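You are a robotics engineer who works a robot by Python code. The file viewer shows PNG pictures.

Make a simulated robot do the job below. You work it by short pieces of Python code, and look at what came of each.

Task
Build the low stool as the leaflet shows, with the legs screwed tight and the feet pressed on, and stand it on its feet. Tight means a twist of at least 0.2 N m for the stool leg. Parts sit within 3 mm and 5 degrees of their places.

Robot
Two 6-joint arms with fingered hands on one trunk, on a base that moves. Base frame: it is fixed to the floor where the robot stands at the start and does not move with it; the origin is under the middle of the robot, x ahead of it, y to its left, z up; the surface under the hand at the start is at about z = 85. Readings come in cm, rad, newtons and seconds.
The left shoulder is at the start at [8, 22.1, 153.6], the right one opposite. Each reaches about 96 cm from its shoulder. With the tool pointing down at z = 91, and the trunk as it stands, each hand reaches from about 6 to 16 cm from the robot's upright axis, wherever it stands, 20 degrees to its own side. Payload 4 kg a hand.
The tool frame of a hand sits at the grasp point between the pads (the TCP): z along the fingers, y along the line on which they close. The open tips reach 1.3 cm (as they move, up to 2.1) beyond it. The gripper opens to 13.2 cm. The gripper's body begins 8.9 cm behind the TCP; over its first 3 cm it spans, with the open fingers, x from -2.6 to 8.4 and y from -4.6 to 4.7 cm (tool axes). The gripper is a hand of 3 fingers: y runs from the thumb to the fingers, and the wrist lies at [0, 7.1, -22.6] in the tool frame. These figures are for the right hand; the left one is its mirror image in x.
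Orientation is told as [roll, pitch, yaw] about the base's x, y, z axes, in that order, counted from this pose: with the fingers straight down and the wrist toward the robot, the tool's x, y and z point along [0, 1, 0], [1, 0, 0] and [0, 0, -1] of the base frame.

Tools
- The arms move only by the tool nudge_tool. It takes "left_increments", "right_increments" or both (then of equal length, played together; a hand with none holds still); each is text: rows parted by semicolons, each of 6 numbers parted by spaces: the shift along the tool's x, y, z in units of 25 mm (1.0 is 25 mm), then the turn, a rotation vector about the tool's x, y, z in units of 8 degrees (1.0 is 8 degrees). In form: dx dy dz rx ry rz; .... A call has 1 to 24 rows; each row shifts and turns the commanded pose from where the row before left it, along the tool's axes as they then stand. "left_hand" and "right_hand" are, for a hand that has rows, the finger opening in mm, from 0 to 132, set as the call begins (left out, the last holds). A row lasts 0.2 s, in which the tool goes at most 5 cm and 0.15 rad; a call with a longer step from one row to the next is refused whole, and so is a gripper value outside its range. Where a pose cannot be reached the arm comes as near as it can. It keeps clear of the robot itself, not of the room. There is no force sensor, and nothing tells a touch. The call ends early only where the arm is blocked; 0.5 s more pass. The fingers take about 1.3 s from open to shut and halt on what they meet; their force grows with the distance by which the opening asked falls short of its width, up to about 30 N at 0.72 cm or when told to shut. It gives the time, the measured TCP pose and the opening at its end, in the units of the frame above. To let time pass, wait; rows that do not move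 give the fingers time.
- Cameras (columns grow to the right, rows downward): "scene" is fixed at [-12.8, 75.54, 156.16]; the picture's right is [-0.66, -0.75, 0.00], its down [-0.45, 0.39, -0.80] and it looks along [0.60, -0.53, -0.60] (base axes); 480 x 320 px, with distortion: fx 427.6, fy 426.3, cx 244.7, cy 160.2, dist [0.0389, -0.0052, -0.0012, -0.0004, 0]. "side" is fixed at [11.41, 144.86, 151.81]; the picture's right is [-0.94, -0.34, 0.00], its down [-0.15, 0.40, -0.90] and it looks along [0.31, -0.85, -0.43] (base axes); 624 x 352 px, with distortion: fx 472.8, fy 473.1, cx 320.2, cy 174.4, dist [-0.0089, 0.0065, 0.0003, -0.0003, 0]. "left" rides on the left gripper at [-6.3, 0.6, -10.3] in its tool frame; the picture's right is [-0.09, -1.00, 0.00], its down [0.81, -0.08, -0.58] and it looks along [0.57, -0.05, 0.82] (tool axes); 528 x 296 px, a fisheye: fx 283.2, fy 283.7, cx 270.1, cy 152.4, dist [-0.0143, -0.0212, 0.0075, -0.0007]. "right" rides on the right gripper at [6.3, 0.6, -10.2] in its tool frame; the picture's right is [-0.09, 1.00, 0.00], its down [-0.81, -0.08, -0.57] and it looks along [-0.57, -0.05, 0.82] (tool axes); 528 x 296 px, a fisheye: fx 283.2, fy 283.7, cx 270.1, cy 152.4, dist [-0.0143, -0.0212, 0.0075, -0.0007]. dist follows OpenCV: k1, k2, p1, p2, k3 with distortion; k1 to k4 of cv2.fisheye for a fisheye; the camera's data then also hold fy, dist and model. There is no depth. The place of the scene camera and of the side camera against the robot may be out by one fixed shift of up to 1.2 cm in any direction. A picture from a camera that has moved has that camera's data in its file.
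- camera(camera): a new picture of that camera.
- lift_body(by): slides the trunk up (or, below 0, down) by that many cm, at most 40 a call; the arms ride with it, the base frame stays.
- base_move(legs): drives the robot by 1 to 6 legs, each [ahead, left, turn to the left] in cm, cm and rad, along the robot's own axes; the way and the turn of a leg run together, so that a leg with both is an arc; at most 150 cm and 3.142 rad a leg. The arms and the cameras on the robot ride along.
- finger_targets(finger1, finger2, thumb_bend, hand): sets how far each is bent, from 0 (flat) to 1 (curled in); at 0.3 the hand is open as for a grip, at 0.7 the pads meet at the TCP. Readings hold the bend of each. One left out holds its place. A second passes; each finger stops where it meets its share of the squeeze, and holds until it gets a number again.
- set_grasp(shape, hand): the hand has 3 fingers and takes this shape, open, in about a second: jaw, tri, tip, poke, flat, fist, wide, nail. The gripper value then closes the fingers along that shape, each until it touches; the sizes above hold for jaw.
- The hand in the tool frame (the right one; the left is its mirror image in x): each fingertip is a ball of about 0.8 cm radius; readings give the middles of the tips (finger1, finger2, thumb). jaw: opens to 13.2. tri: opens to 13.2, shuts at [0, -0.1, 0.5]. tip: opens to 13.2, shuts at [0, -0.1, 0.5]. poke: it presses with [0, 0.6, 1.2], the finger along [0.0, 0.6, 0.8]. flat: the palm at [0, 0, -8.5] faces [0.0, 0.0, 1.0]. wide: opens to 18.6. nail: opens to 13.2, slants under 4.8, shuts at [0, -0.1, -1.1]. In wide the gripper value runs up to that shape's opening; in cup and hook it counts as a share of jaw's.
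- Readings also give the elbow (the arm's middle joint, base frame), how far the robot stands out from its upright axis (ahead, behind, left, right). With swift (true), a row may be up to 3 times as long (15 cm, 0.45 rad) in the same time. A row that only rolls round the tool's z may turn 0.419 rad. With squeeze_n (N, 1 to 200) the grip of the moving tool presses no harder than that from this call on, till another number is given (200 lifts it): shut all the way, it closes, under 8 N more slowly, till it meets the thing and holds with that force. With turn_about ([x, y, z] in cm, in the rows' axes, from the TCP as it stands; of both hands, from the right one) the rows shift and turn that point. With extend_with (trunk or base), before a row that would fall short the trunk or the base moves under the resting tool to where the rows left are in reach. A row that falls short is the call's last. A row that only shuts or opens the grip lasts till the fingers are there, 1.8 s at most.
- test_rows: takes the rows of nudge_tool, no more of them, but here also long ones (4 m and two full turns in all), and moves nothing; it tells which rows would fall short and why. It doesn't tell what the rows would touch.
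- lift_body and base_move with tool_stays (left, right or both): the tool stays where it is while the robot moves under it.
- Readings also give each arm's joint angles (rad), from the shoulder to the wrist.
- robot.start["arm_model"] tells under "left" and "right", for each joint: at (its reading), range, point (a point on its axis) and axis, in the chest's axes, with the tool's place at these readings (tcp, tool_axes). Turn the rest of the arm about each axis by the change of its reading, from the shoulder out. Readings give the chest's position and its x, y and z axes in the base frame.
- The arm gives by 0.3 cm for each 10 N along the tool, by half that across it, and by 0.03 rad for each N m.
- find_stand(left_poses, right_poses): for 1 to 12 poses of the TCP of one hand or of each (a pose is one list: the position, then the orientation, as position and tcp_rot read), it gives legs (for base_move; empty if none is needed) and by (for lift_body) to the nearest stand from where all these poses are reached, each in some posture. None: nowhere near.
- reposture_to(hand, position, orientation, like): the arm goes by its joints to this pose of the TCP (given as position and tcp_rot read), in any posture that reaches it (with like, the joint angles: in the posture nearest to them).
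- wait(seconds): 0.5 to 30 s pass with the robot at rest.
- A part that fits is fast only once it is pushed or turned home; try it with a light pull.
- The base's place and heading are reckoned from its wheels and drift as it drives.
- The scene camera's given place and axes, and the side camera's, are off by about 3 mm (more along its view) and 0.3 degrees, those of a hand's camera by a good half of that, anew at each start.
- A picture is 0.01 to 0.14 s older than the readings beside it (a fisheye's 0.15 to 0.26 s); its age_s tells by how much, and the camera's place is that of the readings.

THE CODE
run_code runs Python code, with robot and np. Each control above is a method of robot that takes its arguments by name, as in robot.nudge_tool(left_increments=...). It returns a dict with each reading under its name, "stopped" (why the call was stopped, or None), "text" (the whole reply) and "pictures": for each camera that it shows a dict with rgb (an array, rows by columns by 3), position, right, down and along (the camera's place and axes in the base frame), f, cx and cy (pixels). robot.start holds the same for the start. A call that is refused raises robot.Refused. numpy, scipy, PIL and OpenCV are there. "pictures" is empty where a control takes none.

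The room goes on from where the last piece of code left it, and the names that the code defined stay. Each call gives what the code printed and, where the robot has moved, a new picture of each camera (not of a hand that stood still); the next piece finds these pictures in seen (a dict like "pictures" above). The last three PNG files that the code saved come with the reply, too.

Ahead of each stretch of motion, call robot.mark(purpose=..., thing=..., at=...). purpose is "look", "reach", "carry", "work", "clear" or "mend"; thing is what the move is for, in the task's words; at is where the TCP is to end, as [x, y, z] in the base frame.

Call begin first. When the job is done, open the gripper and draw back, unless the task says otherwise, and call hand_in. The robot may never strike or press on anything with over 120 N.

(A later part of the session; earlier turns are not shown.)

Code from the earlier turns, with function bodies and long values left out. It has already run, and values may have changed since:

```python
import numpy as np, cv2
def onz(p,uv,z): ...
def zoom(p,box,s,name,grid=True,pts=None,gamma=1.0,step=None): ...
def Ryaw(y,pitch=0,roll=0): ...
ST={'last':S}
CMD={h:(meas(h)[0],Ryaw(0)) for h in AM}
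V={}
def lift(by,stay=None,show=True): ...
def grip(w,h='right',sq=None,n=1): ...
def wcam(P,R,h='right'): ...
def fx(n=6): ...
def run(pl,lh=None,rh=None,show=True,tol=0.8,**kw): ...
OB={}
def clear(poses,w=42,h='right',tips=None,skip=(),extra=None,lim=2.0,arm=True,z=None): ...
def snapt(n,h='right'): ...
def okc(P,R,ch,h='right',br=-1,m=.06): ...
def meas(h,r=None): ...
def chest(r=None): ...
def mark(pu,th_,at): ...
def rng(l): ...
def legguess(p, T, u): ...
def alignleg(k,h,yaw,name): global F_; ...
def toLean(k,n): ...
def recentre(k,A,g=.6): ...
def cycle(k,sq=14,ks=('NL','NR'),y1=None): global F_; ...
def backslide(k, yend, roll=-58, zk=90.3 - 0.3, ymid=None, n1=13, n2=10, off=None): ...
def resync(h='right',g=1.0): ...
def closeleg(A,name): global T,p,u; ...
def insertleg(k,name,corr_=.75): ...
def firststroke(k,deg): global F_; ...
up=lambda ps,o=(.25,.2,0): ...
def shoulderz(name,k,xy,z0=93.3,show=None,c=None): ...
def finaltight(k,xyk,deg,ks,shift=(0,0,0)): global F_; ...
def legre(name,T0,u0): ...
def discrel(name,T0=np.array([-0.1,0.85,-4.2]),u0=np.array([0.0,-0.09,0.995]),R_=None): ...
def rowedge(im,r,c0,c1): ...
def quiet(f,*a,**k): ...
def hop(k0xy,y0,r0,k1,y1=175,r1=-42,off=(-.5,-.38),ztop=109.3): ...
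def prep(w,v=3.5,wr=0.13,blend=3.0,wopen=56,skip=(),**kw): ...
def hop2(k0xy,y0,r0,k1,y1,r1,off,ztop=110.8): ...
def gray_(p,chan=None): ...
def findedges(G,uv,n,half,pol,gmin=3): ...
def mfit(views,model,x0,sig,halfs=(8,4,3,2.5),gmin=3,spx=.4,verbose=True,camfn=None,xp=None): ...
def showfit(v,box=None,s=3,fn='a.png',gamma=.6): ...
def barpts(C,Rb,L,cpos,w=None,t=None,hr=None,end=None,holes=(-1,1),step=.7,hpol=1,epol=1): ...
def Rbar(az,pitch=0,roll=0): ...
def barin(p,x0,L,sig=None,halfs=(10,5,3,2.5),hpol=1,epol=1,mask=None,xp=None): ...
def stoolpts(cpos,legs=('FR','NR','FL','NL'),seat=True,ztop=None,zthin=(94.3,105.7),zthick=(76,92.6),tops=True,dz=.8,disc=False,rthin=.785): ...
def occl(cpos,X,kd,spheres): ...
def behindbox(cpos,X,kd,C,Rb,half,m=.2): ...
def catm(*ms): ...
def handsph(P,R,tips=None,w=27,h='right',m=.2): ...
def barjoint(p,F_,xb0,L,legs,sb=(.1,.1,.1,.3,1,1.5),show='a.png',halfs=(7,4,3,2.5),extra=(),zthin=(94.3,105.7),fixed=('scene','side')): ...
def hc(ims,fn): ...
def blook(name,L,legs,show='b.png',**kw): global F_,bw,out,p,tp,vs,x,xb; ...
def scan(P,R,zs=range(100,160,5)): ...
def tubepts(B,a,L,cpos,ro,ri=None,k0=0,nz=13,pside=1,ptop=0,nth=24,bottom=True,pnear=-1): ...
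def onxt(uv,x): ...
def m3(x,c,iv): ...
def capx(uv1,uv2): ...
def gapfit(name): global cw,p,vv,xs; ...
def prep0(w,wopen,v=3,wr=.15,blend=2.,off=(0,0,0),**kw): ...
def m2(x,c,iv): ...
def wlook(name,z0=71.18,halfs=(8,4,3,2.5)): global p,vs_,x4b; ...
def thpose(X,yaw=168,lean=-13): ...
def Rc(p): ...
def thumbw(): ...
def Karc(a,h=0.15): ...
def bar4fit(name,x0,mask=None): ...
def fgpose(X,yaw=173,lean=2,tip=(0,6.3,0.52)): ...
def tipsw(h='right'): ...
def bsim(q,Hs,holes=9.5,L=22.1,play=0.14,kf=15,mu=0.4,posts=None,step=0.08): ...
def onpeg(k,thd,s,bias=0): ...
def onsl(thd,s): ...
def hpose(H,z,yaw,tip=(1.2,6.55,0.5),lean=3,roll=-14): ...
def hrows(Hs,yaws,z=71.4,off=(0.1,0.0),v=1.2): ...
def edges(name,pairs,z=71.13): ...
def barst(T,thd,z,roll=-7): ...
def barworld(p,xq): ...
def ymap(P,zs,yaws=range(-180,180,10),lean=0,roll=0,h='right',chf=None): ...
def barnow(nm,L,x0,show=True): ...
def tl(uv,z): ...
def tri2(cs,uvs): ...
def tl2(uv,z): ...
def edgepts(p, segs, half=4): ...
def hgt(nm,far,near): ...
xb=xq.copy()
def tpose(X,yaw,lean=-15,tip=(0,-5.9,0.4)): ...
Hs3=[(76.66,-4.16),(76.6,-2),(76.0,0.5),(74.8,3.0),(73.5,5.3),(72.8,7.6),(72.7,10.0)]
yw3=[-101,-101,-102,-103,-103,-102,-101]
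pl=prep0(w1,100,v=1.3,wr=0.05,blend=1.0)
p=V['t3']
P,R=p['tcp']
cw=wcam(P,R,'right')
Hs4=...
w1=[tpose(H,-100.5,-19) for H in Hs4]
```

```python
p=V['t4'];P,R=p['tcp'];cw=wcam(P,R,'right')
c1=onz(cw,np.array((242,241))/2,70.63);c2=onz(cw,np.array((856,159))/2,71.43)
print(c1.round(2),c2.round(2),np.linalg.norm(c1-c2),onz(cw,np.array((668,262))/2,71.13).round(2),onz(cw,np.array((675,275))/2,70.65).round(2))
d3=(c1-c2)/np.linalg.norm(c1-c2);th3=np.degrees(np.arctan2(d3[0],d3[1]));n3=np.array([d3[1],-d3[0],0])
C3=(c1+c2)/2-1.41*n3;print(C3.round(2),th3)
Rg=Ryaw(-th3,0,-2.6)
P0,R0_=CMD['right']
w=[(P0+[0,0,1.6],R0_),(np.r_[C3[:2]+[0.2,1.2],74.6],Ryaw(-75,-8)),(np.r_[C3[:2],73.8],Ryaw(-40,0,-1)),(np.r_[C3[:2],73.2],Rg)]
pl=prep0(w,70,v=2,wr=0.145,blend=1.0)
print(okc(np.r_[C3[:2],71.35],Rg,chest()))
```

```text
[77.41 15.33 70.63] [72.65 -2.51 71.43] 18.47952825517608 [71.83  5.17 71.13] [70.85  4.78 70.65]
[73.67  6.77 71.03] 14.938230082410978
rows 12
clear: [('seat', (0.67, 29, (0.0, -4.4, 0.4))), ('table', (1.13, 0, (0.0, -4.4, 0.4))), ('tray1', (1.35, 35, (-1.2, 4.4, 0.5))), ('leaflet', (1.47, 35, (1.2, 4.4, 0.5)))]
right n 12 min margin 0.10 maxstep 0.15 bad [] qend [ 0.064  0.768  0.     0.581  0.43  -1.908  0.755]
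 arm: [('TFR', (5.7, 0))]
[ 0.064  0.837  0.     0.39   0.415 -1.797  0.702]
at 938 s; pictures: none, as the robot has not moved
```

```python
d3h=np.array([d3[0],d3[1],0])
r=run({'right':[(P0+0.65*d3h,R0_),(P0+0.65*d3h+[0,0,0.5],R0_),(P0+0.6*d3h+[0,0,1.7],R0_)]},show=False)
C3=np.array([73.75,6.9,71.03])+0.6*d3h
Rg=Ryaw(-14.8,0,-2.6)
w=[(np.r_[C3[:2]+[0.2,1.2],74.6],Ryaw(-75,-8)),(np.r_[C3[:2],73.8],Ryaw(-40,0,-1)),(np.r_[C3[:2],73.0],Rg)]
pl=prep0(w,60,v=2,wr=0.145,blend=1.0)
mark('reach','second short bar',list(C3+[0,0,0.3]))
r=run({'right':pl+[pl[-1]]},rh=40)
snapt('t5');p=V['t5'];P,R=p['tcp'];x0=R.T@(C3-P)
out=barin(p,[x0[0],x0[1],x0[2],0,0,0],15.0,sig=(0.7,0.7,0.5,3,2,3),halfs=(12,6,3,2.5));xq=out[0]
showfit(out[1],(132,0,452,296),3,'a.png');Cs,ds_=barworld(p,xq);print(ST['last']['right_fingertips'])
```

```text
rows 12
clear: [('seat', (0.97, 32, (0.0, -4.0, -0.1))), ('tray1', (1.13, 35, (-1.2, 3.8, 0.5))), ('table', (1.45, 35, (1.2, 3.8, 0.5))), ('leaflet', (1.58, 35, (1.2, 3.8, 0.5)))]
right n 12 min margin 0.14 maxstep 0.14 bad [] qend [ 0.055  0.817  0.     0.482  0.427 -1.86   0.739]
 arm: []
right [73.702  7.141 72.72 ] [ -2.922   0.229 -15.148] err [-0.202 -0.339 -0.28 ] [-0.252  0.305 -0.347] w 3.93 chestz 131.16 t 941.6
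x [0.557 0.365 1.765 0.084 1.536 0.887] 
 sd [0.07  0.005 0.027 0.045 0.381 1.315] 
 [{0: (30, -0.02, 0.14), 1: (28, 0.01, 0.22), 3: (5, 0.79, 0.79), 7: (7, 0.15, 0.15)}]
C [74.17  7.5  70.93] th -164.95 slope 4.46
[[1.21, 2.77, 0.58], [-1.24, 2.81, 0.48], [0.05, -2.85, 0.35]]
at 942 s; pictures: scene, right, side, a.png
```

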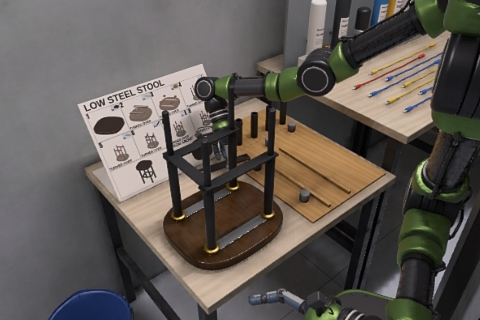

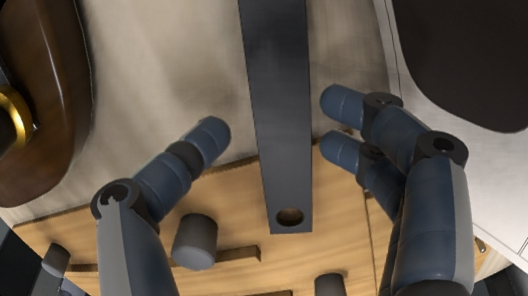

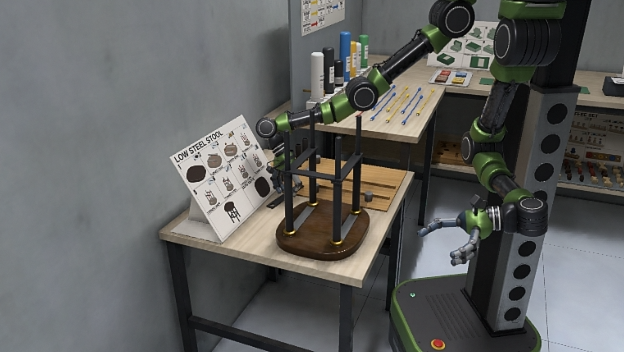

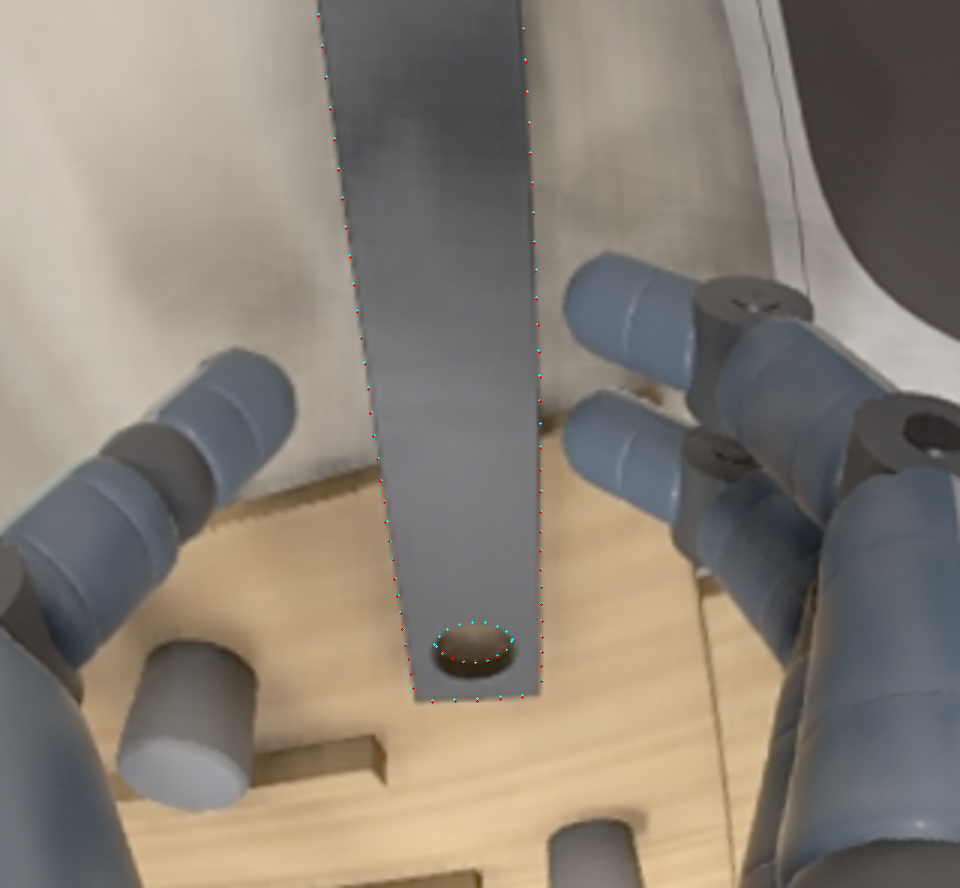

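```python
cw=wcam(P,R,'right')
print([onz(cw,np.array([132+u/3,v/3]),70.55).round(2) for u,v in [(215,532),(378,487),(545,434),(660,403)]])
D=R@np.array([0.45,0.36,1.38])
for t in ST['last']['right_fingertips']: print((P+D+R@np.array(t)).round(2))
P0,R0_=CMD['right'];Rn=Ryaw(-14.8,0,-2.7)
print(okc(P0+D,Rn,chest()))
r=run({'right':[(P0+D*[0.9,0.9,0.35],Rn),(P0+D*[1,1,0.75],Rn),(P0+D,Rn),(P0+D,Rn)]})
snapt('t6');p=V['t6'];P,R=p['tcp']
out=barin(p,[0.1,0,0.4,0,0.5,0],15.0,sig=(0.4,0.4,0.4,2,1,2),halfs=(7,3,2.5));xq=out[0]
showfit(out[1],(132,0,452,296),3,'a.png');Cs,ds_=barworld(p,xq);print(ST['last']['right_fingertips'])
```

```text
[array([68.26,  4.28, 70.55]), array([71.78,  4.24, 70.55]), array([75.05,  4.35, 70.55]), array([77.21,  4.29, 70.55])]
[77.12  7.83 70.67]
[76.52  5.46 70.89]
[71.4   8.19 70.98]
None
right [74.361  7.512 71.51 ] [ -2.807   0.    -15.263] err [ 0.016 -0.24  -0.087] [-0.104  0.028 -0.463] w 3.94 chestz 131.04 t 942.7
x [-0.122 -0.177  0.502 -0.225  0.749  0.888] 
 sd [0.069 0.004 0.025 0.042 0.282 1.147] 
 [{0: (31, 0.0, 0.12), 1: (29, -0.07, 0.19), 3: (5, 0.92, 0.92), 7: (7, 0.15, 0.15)}]
C [74.15  7.42 71.01] th -164.51 slope 3.56
[[1.17, 2.66, 0.46], [-1.24, 2.81, 0.48], [0.05, -2.85, 0.35]]
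at 943 s; pictures: scene, right, side, a.png
```

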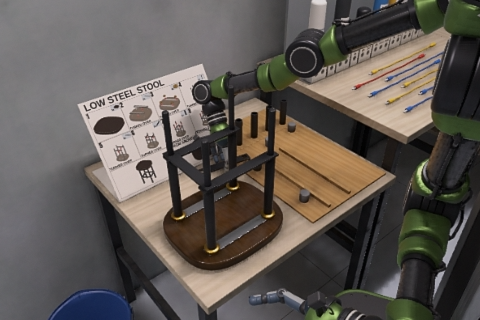

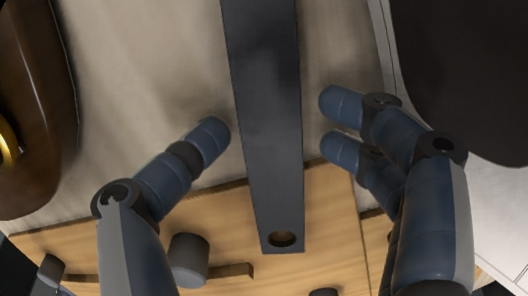

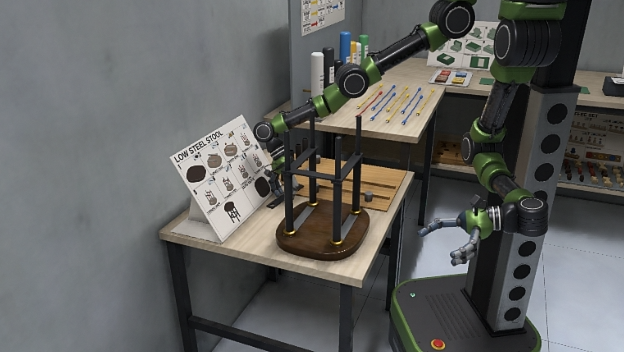

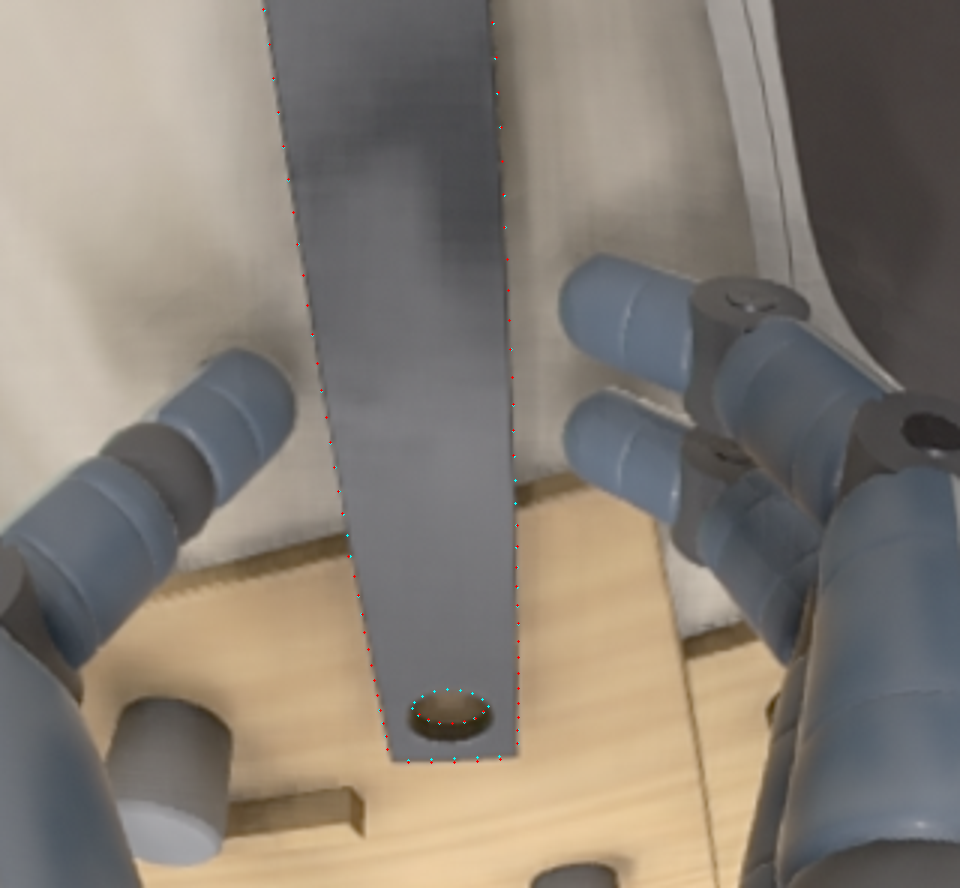

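```python
P0,R0_=CMD['right'];D=R@np.array([-0.2,-0.2,0.15]);Rn=Ryaw(-15.0,-2,-2.0)
r=run({'right':[(P0+D,Rn),(P0+D,Rn)]},show=False)
grip(0,'right',sq=7)
snapt('t7');p=V['t7'];P,R=p['tcp']
out=barin(p,[0.1,0,0.3,0,1,-2],15.0,sig=(0.4,0.4,0.4,2,2,3),halfs=(7,3,2.5));xq=out[0]
showfit(out[1],(132,0,452,296),3,'a.png');Cs,ds_=barworld(p,xq)
```

```text
right [74.021  7.571 71.51 ] [ -1.891  -1.547 -15.205] err [-0.077 -0.034  0.053] [ 0.223  0.409 -0.202] w 2.65 chestz 131.03 t 945.1
tips [[1.19, 1.92, 0.35], [-1.19, 1.89, 0.57], [-0.08, -2.18, 0.23]] bend [0.63, 0.64, 0.61]
x [ 0.058 -0.099  0.494 -0.868  1.883 -0.923] 
 sd [0.07  0.006 0.025 0.042 0.306 1.277] 
 [{0: (26, 0.02, 0.19), 1: (22, -0.07, 0.19), 3: (5, 0.92, 0.92), 7: (7, 0.15, 0.15)}]
C [73.95  7.63 71.01] th -163.82 slope 3.75
at 945 s; pictures: scene, right, side, a.png
```

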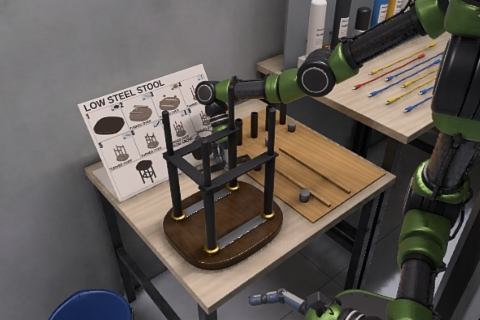

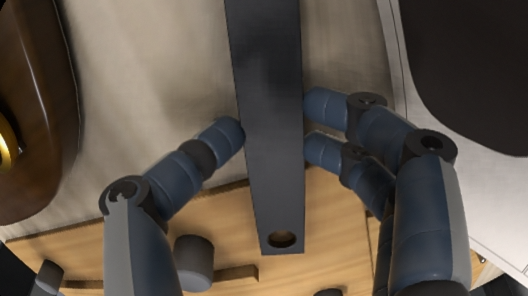

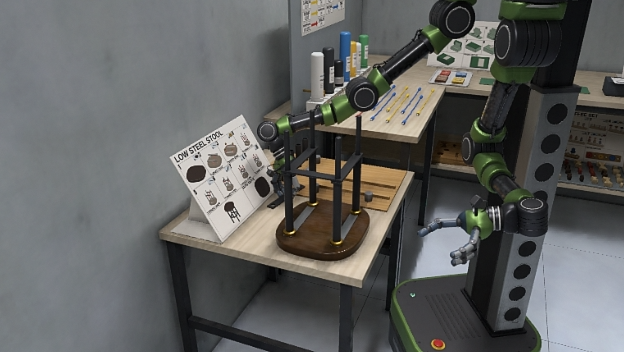

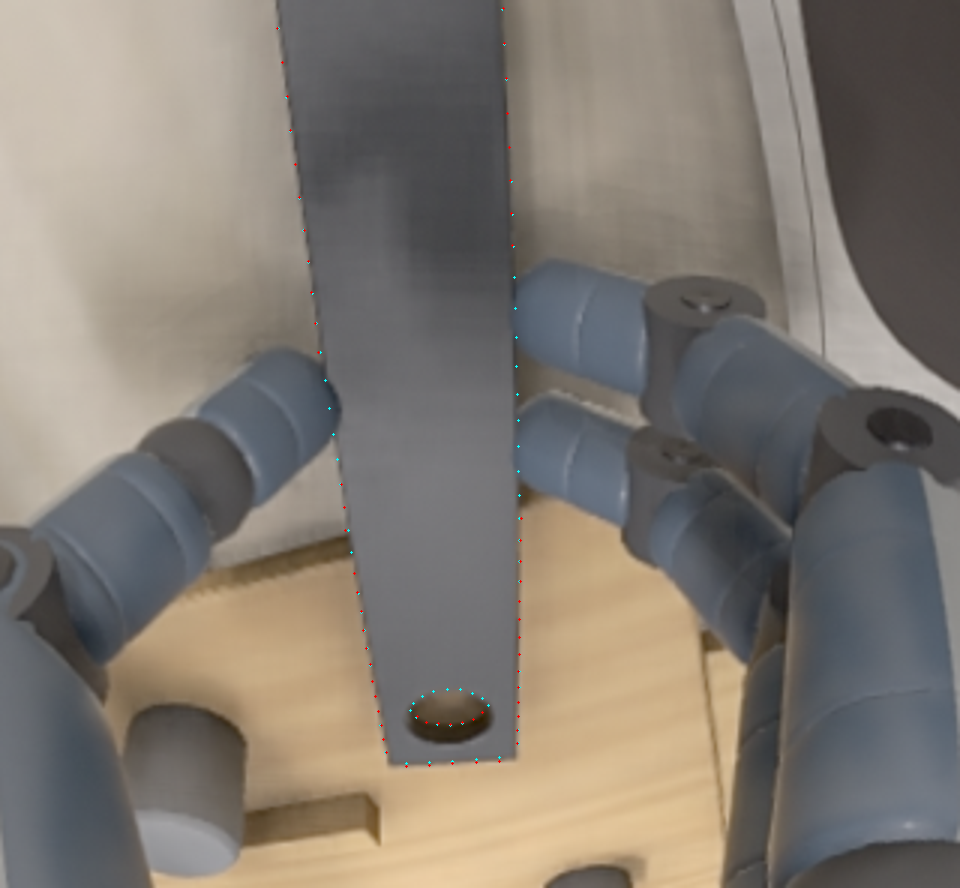

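```python
mark('carry','second short bar (to the battens for a deeper grip)',[58,-7.6,72.9])
P0,R0_=CMD['right']
r=run({'right':[(P0,R0_),(P0+[0,0,0.4],R0_),(P0+[0,0,0.9],R0_),(P0+[0,0,1.4],R0_),(P0+[0,0,1.4],R0_)]},squeeze_n=14)
snapt('t8');p=V['t8'];P,R=p['tcp']
out=barin(p,[0.1,0,0.45,0,1,-2],15.0,sig=(0.4,0.4,0.4,2,3,3),halfs=(7,3,2.5));xq=out[0]
showfit(out[1],(132,0,452,296),3,'a.png');Cs,ds_=barworld(p,xq);print(ST['last']['right_fingertips'])
```

```text
right [73.931  7.431 72.53 ] [ -2.12   -1.891 -15.205] err [-0.167 -0.174 -0.327] [-0.087  0.137 -0.209] w 2.6 chestz 131.06 t 946.6
x [ 0.054 -0.072  0.474 -1.155  1.718 -1.531] 
 sd [0.046 0.005 0.023 0.037 0.239 0.949] 
 [{0: (26, 0.02, 0.07), 1: (20, -0.02, 0.07), 3: (5, 0.61, 0.61), 6: (7, 0.05, 0.09), 7: (7, 0.31, 0.31)}]
C [73.89  7.48 72.05] th -163.51 slope 3.80
[[1.19, 1.92, 0.35], [-1.25, 1.77, 0.48], [0.02, -2.15, 0.26]]
at 947 s; pictures: scene, right, side, a.png
```

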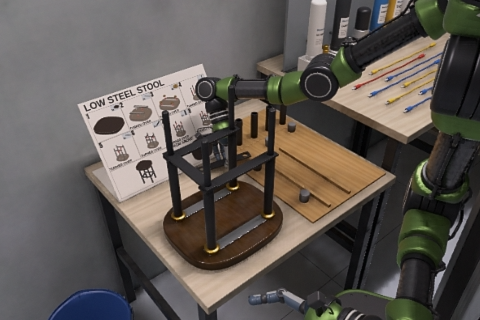

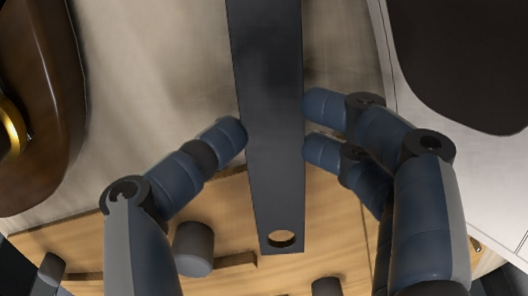

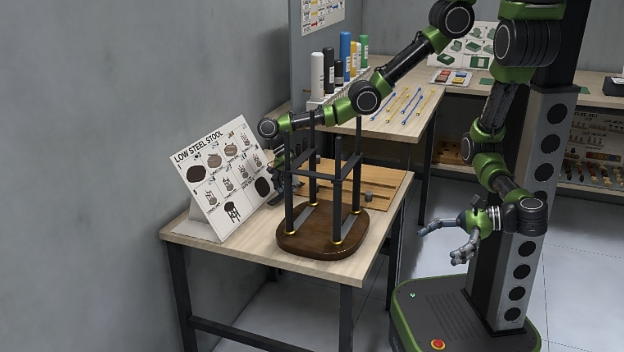

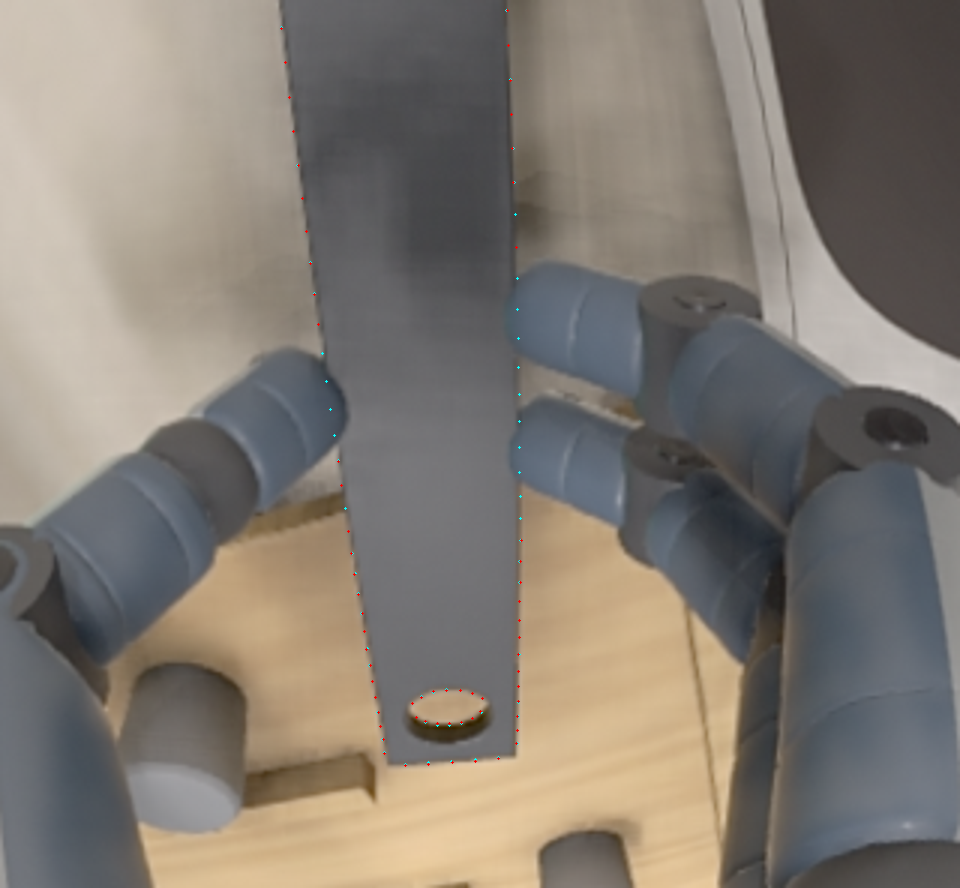

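```python
OB.pop('b3',None);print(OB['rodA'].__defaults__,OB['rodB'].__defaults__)
for P in [(68,1,75.8),(66,-2,75.8),(63,-7.6,75),(62.5,-7.6,72.7)]:
    ymap(P,(134.3,137,140,143,146),yaws=range(-70,-15,5))
cw=wcam(*V['s1']['tcp'],'right')
print([onz(cw,np.array([132+u/3,v/3]),72.05).round(2) for u,v in [(10,130),(330,65),(10,180),(330,120)]])
cw=wcam(*V['t3']['tcp'],'right')
print([onz(cw,np.array(uv)/2,72.05).round(2) for uv in [(770,222),(762,560),(930,147),(918,235)]])
```

```text
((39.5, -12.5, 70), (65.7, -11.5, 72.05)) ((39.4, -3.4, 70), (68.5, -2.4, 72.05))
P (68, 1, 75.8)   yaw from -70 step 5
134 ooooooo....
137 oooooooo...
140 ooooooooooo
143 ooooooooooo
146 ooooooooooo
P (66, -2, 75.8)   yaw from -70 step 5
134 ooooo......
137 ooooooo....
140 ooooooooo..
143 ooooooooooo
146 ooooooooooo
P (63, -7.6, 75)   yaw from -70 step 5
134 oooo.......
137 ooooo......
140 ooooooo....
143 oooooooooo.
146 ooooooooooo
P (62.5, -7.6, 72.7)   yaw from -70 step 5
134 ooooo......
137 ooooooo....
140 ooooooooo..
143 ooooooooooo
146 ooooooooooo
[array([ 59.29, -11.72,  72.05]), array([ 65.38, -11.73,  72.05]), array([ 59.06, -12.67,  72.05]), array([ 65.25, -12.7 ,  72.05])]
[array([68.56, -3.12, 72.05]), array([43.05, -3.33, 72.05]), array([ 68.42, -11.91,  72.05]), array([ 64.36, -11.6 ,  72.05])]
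at 947 s; pictures: none, as the robot has not moved
```

```python
lift(6.5,show=False)
tgt=np.array([63.5,-7.3,73.0]);Rn=Ryaw(-41,-1.5,1.7)
w=[(np.array([71,3.5,77.8]),Ryaw(-32,-1.5,0)),(np.array([66,-4,76.2]),Ryaw(-42,-1.5,1.2)),(tgt+[0,0,1.8],Ryaw(-43,-1.5,1.7)),(tgt+[0,0,0.05],Ryaw(-43,-1.5,1.7))]
pl=prep0(w,28,v=1.3,wr=0.05,blend=1.5)
if all(okc(P,R,chest(),m=0.02) is not None for P,R in pl) and len(pl)<=24:
    r=run({'right':pl})
    snapt('t9');p=V['t9'];P,R=p['tcp']
    out=barin(p,[0.1,0,0.45,-1,1,-2],15.0,sig=(0.4,0.4,0.4,2,3,3),halfs=(7,3,2.5));xq=out[0]
    showfit(out[1],(132,0,452,296),3,'a.png');Cs,ds_=barworld(p,xq);print(ST['last']['right_fingertips'])
```

```text
rows 18
clear: [('rodA', (0.96, 53, (-1.2, 2.6, 0.1))), ('tray', (1.09, 53, (-1.2, 2.2, 0.5))), ('tray1', (1.09, 53, (-1.2, 2.2, 0.5))), ('rodB', (1.56, 53, (0.0, -2.5, -0.1))), ('table', (1.57, 53, (-1.2, 2.2, 0.5))), ('foot1', (1.61, 35, (0.0, -2.2, 0.4)))]
right n 18 min margin 0.08 maxstep 0.08 bad [] qend [ 0.312  0.138  0.     1.387  0.578 -1.883  1.023]
 arm: []
right [63.52  -7.386 72.75 ] [  1.318  -1.375 -43.051] err [ 0.02  -0.086 -0.3  ] [-0.194  0.352 -0.061] w 2.58 chestz 137.63 t 952.1
x [-0.112 -0.116  0.571 -1.378  2.24  -1.27 ] 
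 sd [0.048 0.012 0.069 0.102 0.515 0.931] 
 [{0: (25, -0.01, 0.16), 1: (11, -0.03, 0.04), 3: (5, 0.95, 0.95), 6: (7, -0.01, 0.05), 7: (7, 0.12, 0.12)}]
C [63.38 -7.39 72.17] th -135.55 slope 0.89
[[1.19, 1.92, 0.35], [-1.25, 1.77, 0.48], [0.02, -2.15, 0.26]]
at 952 s; pictures: scene, right, left, side, a.png
```

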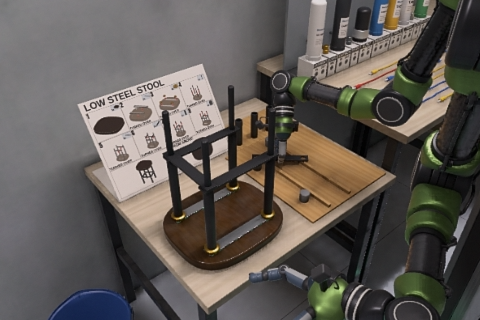

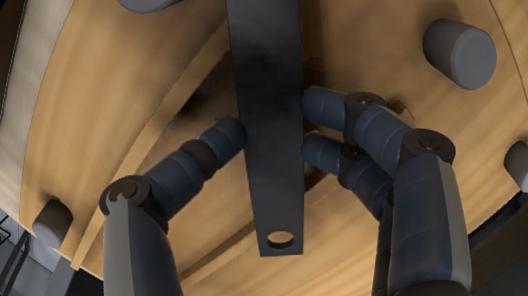

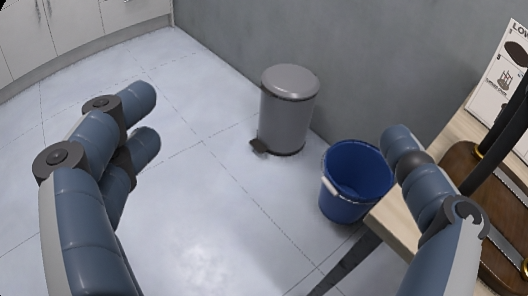

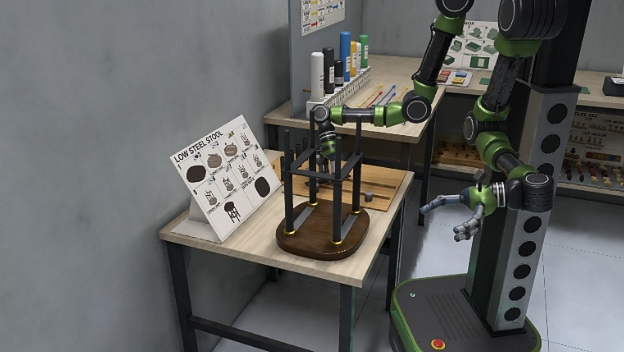

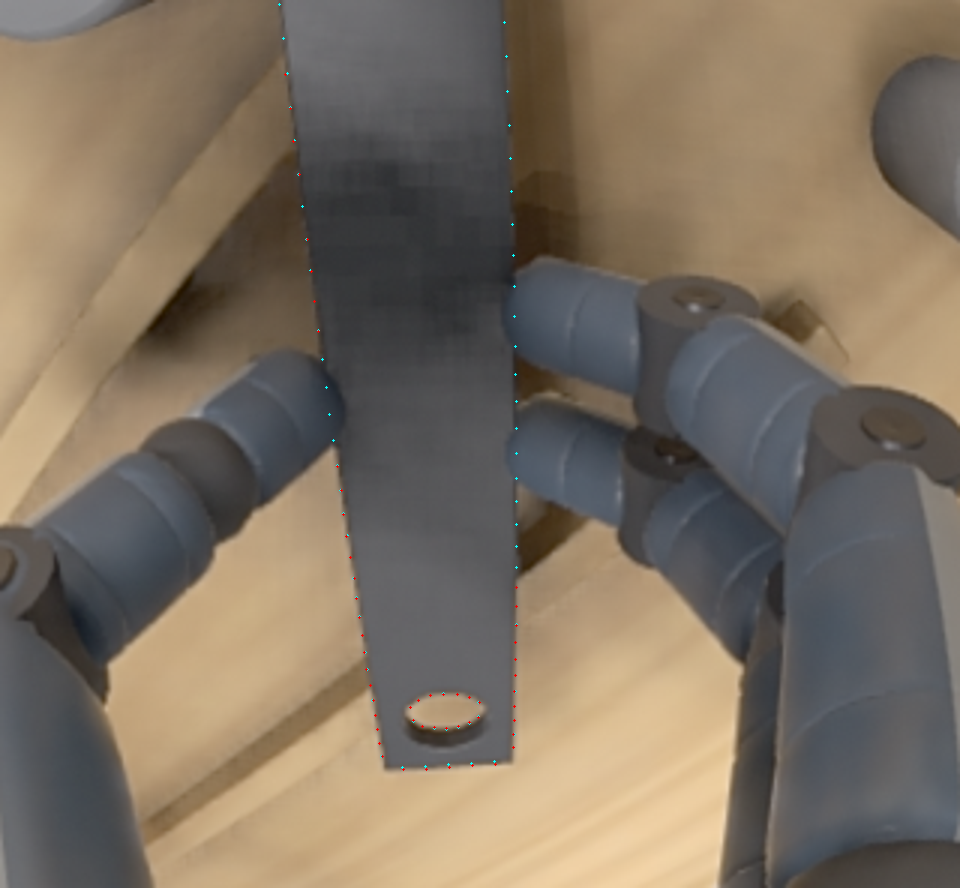

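```python
import time, inspect
p=snapt('c0')
print(p['tcp'], p.keys())
F_=fx()
print(F_.keys())
from PIL import Image
Image.fromarray(p['rgb']).resize((1584,888),Image.LANCZOS).save('a.png')
sc=F_['scene']; sd=F_['side']
zoom(sc,(240,120,480,320),5,'b.png',grid=False)
zoom(sd,(150,50,450,260),4,'c.png',grid=False)
```

```text
(array([63.52 , -7.386, 72.75 ]), array([[ 0.682,  0.731,  0.033],
       [ 0.731, -0.682,  0.   ],
       [ 0.023,  0.024, -0.999]])) dict_keys(['position', 'right', 'down', 'along', 'f', 'cx', 'cy', 'fy', 'dist', 'model', 'age_s', 'rgb', 'f32', 'tcp', 'cam', 'q', 'tips'])
dict_keys(['scene', 'side'])
at 952 s; pictures: a.png, b.png, c.png
```

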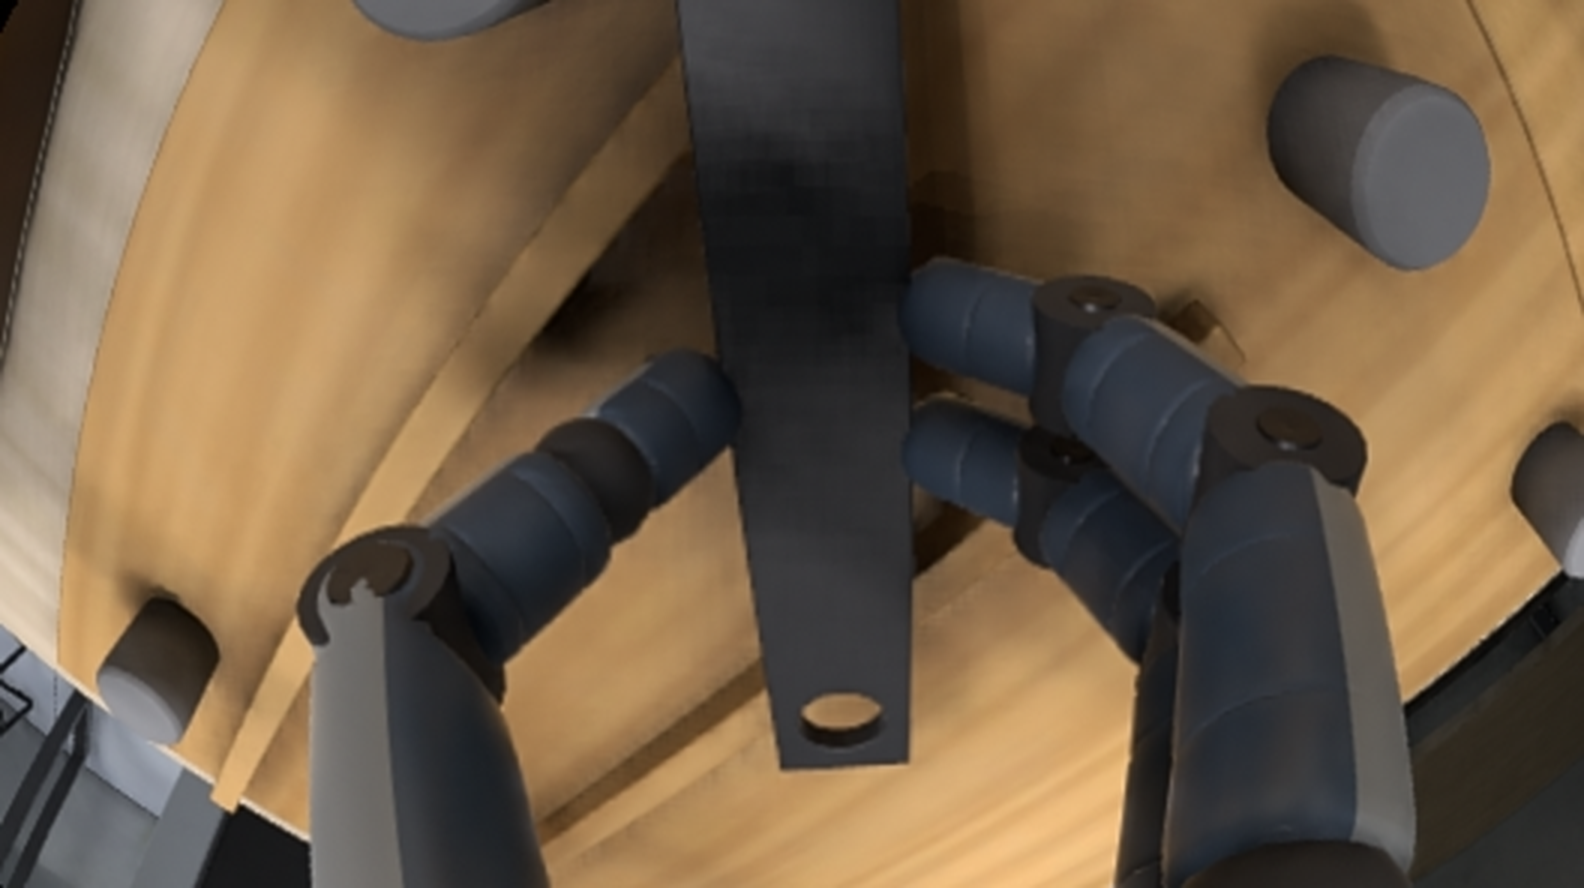

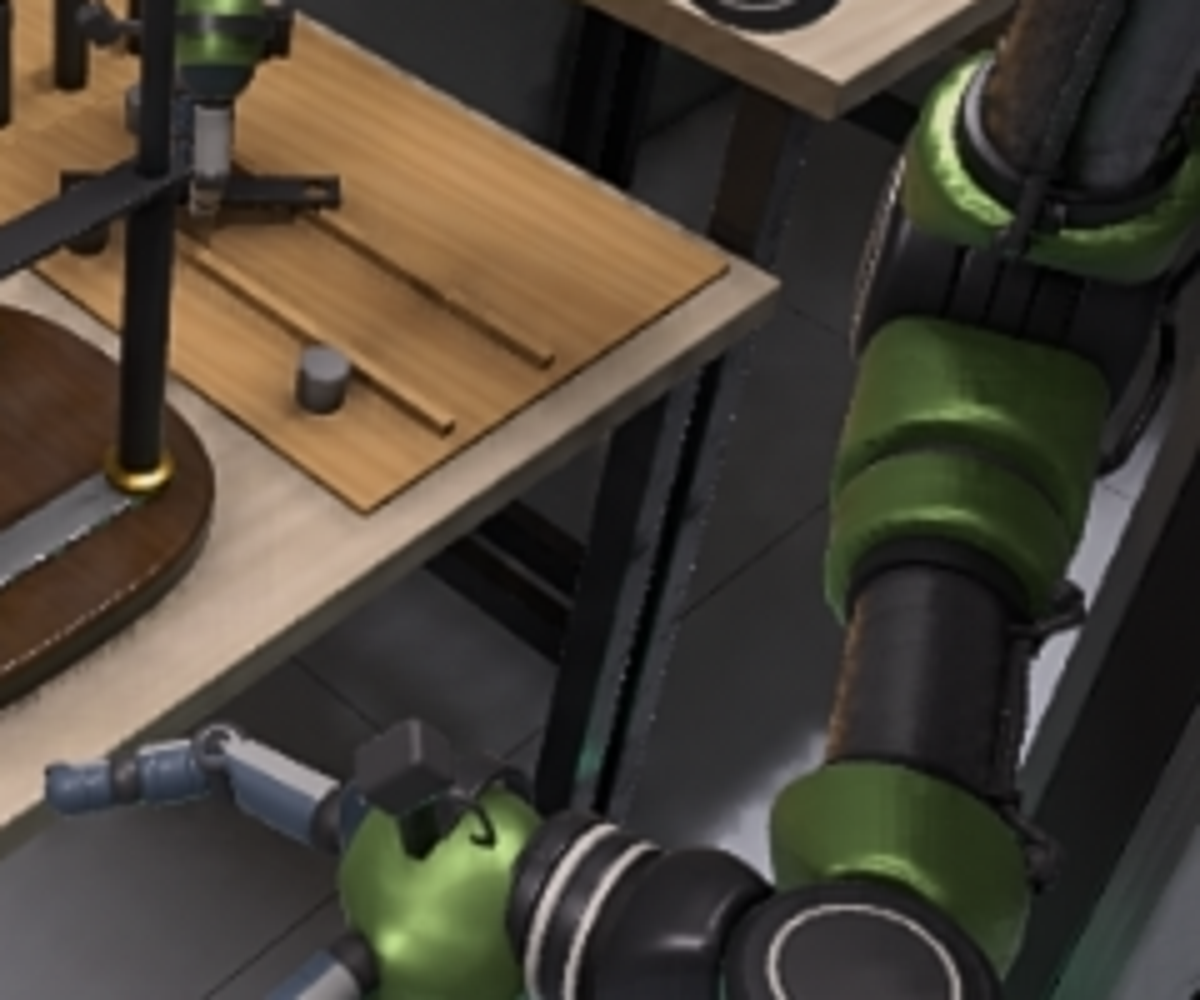

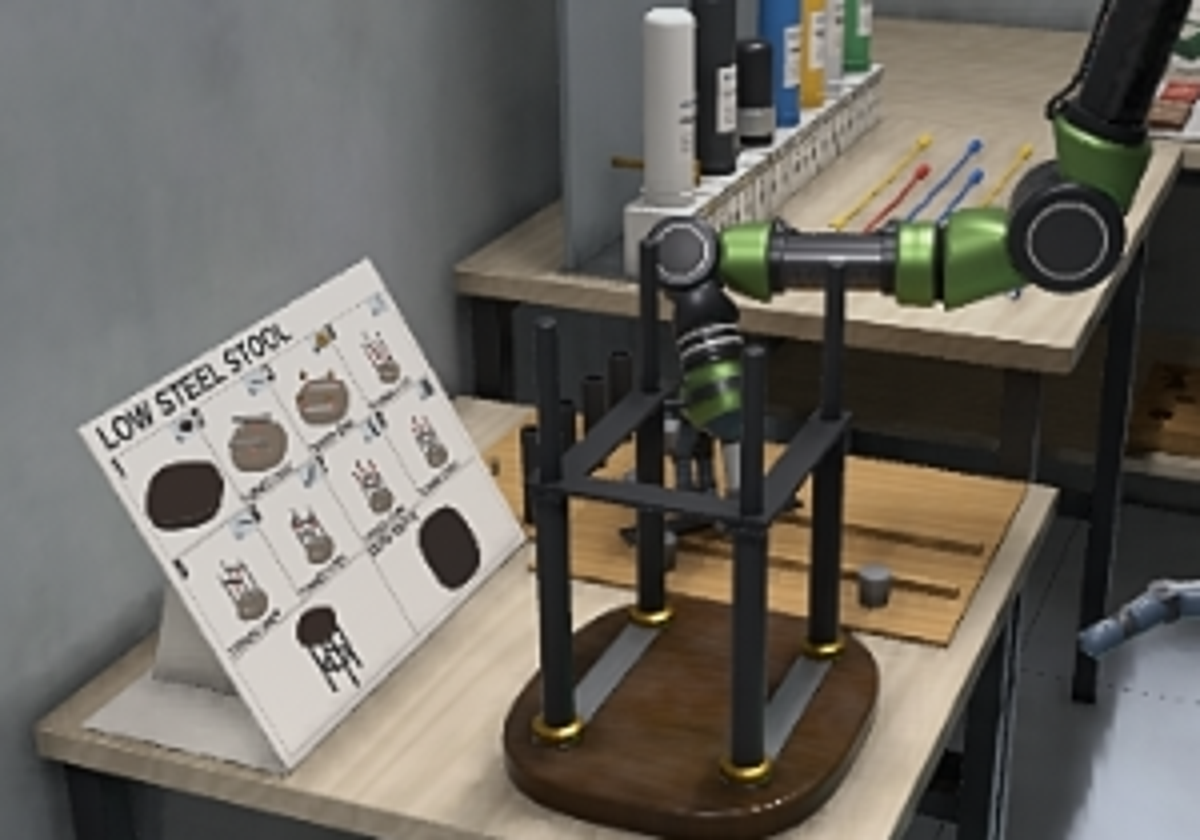

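```python
print(xb)
x,v=barin(p,[0.0,-0.1,0.5,-1.3,0,0],15.0)
print(x); print(barworld(p,x))
showfit(v,None,3,'a.png')
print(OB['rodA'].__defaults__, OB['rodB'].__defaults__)
print(p['tips'])
```

```text
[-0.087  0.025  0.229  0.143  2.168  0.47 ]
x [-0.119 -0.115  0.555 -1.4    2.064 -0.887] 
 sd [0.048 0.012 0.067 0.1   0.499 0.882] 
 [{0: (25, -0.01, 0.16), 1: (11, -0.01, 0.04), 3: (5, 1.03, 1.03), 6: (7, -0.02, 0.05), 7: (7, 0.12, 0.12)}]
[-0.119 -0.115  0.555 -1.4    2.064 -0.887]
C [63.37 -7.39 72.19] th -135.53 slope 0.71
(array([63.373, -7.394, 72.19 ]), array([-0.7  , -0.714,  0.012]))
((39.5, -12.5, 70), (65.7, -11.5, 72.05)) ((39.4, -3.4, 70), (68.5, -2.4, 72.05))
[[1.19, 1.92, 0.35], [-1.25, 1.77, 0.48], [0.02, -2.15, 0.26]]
at 952 s; pictures: a.png
```

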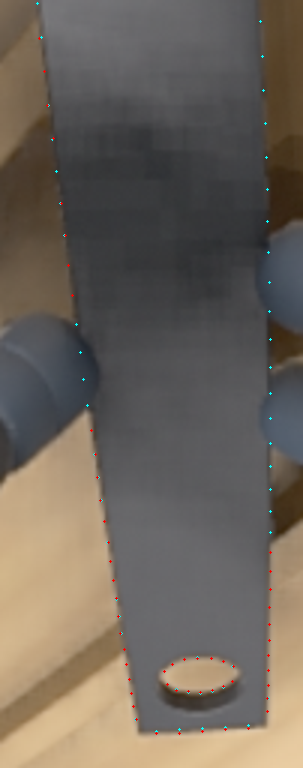

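```python
P,R=CMD['right']
Pm,Rm=meas('right')
print(P,Pm)
mark('reach','short bar',[63.3,-7.5,72.45])
Rn=Ryaw(-44.4,0,0)
off=P-V['c0']['tcp'][0]
T=np.array([63.37,-7.39,72.45])-0.15*Rn[:,0]
print(off,T)
pl=[(P+np.array([0,0,-0.1]),R),(P+np.array([0,0,-0.1]),R),(P+np.array([0,0,-0.1]),R),(T+off*np.array([1,1,1]),Rn),(T+off,Rn)]
r=run({'right':pl},rh=42)
p=snapt('c1'); print(p['tcp'],p['tips'])
x,v=barin(p,[0.1,0,0.3,0,0,0],15.0)
print(x); print(barworld(p,x))
showfit(v,(140,0,420,296),4,'a.png')
```

```text
[63.5  -7.3  73.05] [63.52  -7.386 72.75 ]
[-0.02   0.086  0.3  ] [63.265 -7.497 72.45 ]
right [63.09  -7.457 72.65 ] [  0.     -0.344 -44.312] err [-0.155 -0.046 -0.1  ] [-0.24  -0.246  0.088] w 4.23 chestz 137.62 t 953.2
(array([63.09 , -7.457, 72.65 ]), array([[ 0.699,  0.716,  0.004],
       [ 0.716, -0.699, -0.004],
       [ 0.   ,  0.006, -1.   ]])) [[1.19, 2.86, 0.57], [-1.23, 2.8, 0.45], [-0.03, -3.05, 0.42]]
x [ 0.096  0.097  0.213 -0.044 -0.143 -0.658] 
 sd [0.047 0.005 0.028 0.051 0.29  0.869] 
 [{0: (28, -0.07, 0.15), 1: (22, -0.05, 0.16), 3: (5, 0.96, 0.96), 6: (7, -0.11, 0.12), 7: (7, 0.03, 0.05)}]
[ 0.096  0.097  0.213 -0.044 -0.143 -0.658]
C [63.23 -7.46 72.44] th -135.65 slope -0.14
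(array([63.228, -7.457, 72.437]), array([-0.699, -0.715, -0.002]))
at 953 s; pictures: scene, right, side, a.png
```

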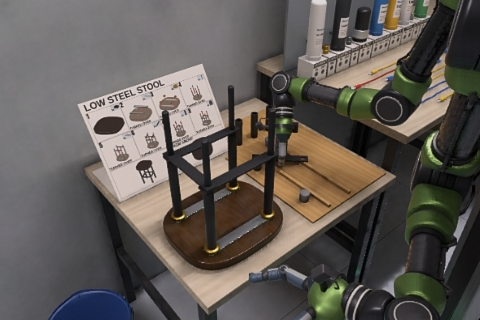

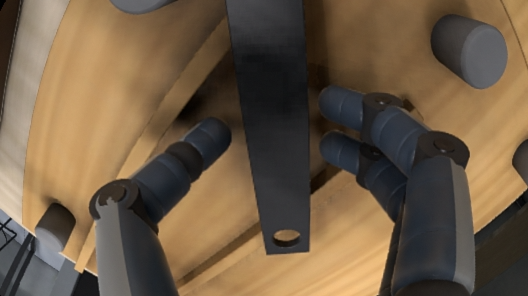

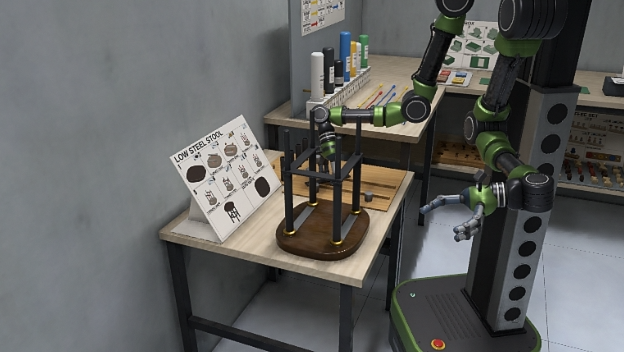

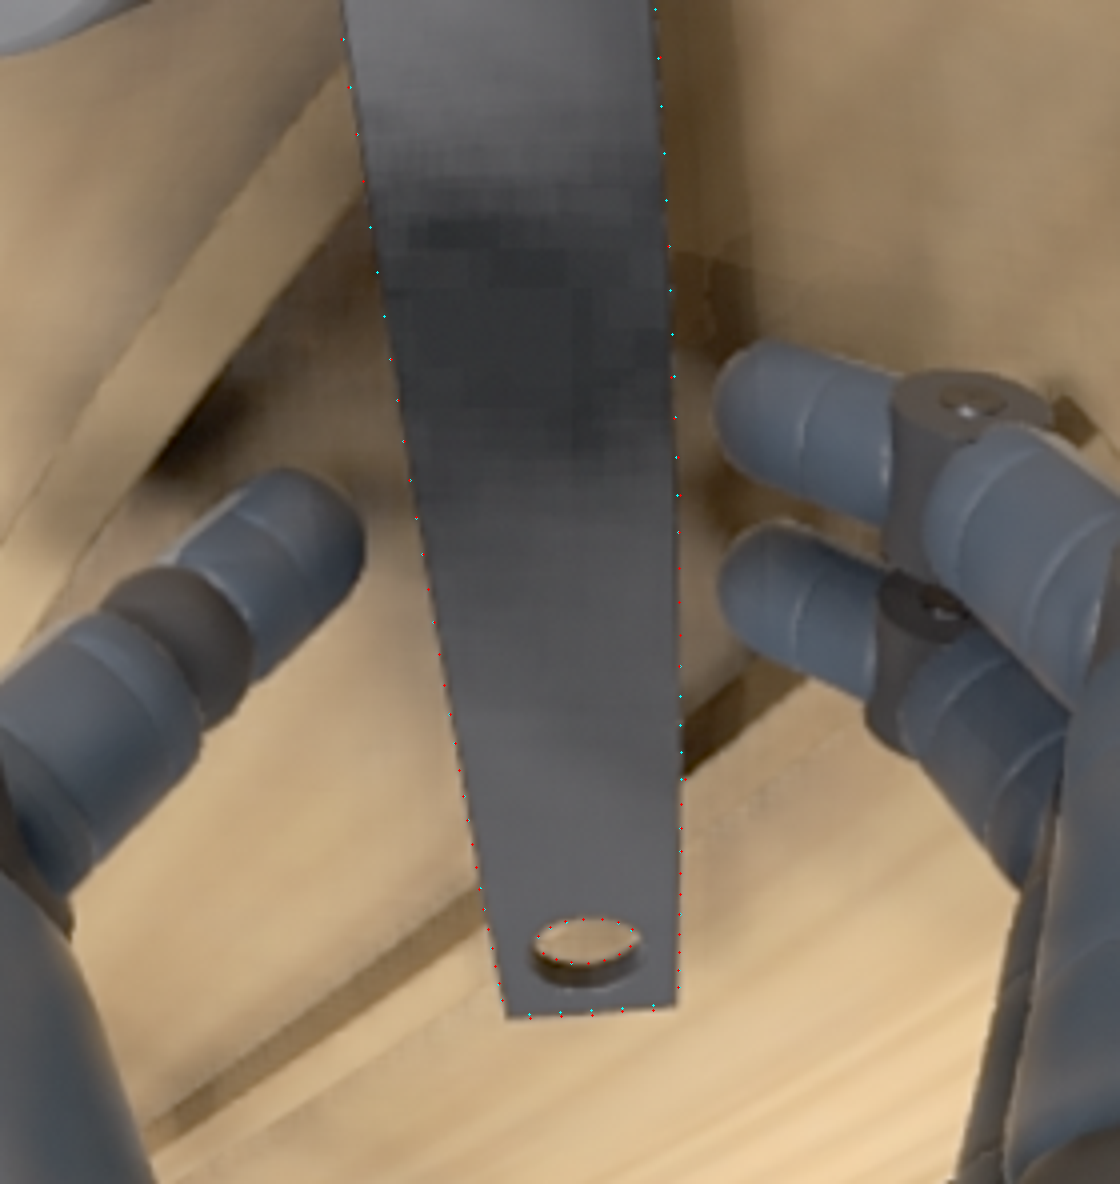

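```python
P,R=CMD['right']
T=P+np.array([0,0,0.08])+0.07*R[:,1]
r=run({'right':[(T,R)]},rh=0,squeeze_n=7)
print(r['right_width'])
if r['right_width']>3.0:
    grip(0,'right',sq=7)
p=snapt('c2'); print(p['tcp'],p['tips'],ST['last']['right_width'])
x,v=barin(p,[0.1,0,0.3,0,0,0],15.0)
print(x); print(barworld(p,x))
showfit(v,(140,0,420,296),4,'a.png')
```

```text
right [63.021 -7.618 72.67 ] [  0.     -0.344 -44.312] err [-0.274 -0.158 -0.16 ] [-0.24  -0.246  0.088] w 2.55 chestz 137.62 t 954.0
2.55
(array([63.021, -7.618, 72.67 ]), array([[ 0.699,  0.716,  0.004],
       [ 0.716, -0.699, -0.004],
       [ 0.   ,  0.006, -1.   ]])) [[1.15, 2.11, 0.63], [-1.14, 2.12, 0.48], [-0.05, -2.2, 0.38]] 2.55
x [ 0.24   0.08   0.192  0.025 -0.802 -0.353] 
 sd [0.05  0.006 0.032 0.049 0.281 0.919] 
 [{0: (25, 0.01, 0.11), 1: (14, -0.01, 0.08), 3: (5, 0.97, 0.97), 6: (6, -0.02, 0.11), 7: (7, 0.1, 0.1)}]
[ 0.24   0.08   0.192  0.025 -0.802 -0.353]
C [63.25 -7.5  72.48] th -135.72 slope -0.80
(array([63.247, -7.503, 72.478]), array([-0.698, -0.716, -0.014]))
at 954 s; pictures: scene, right, side, a.png
```

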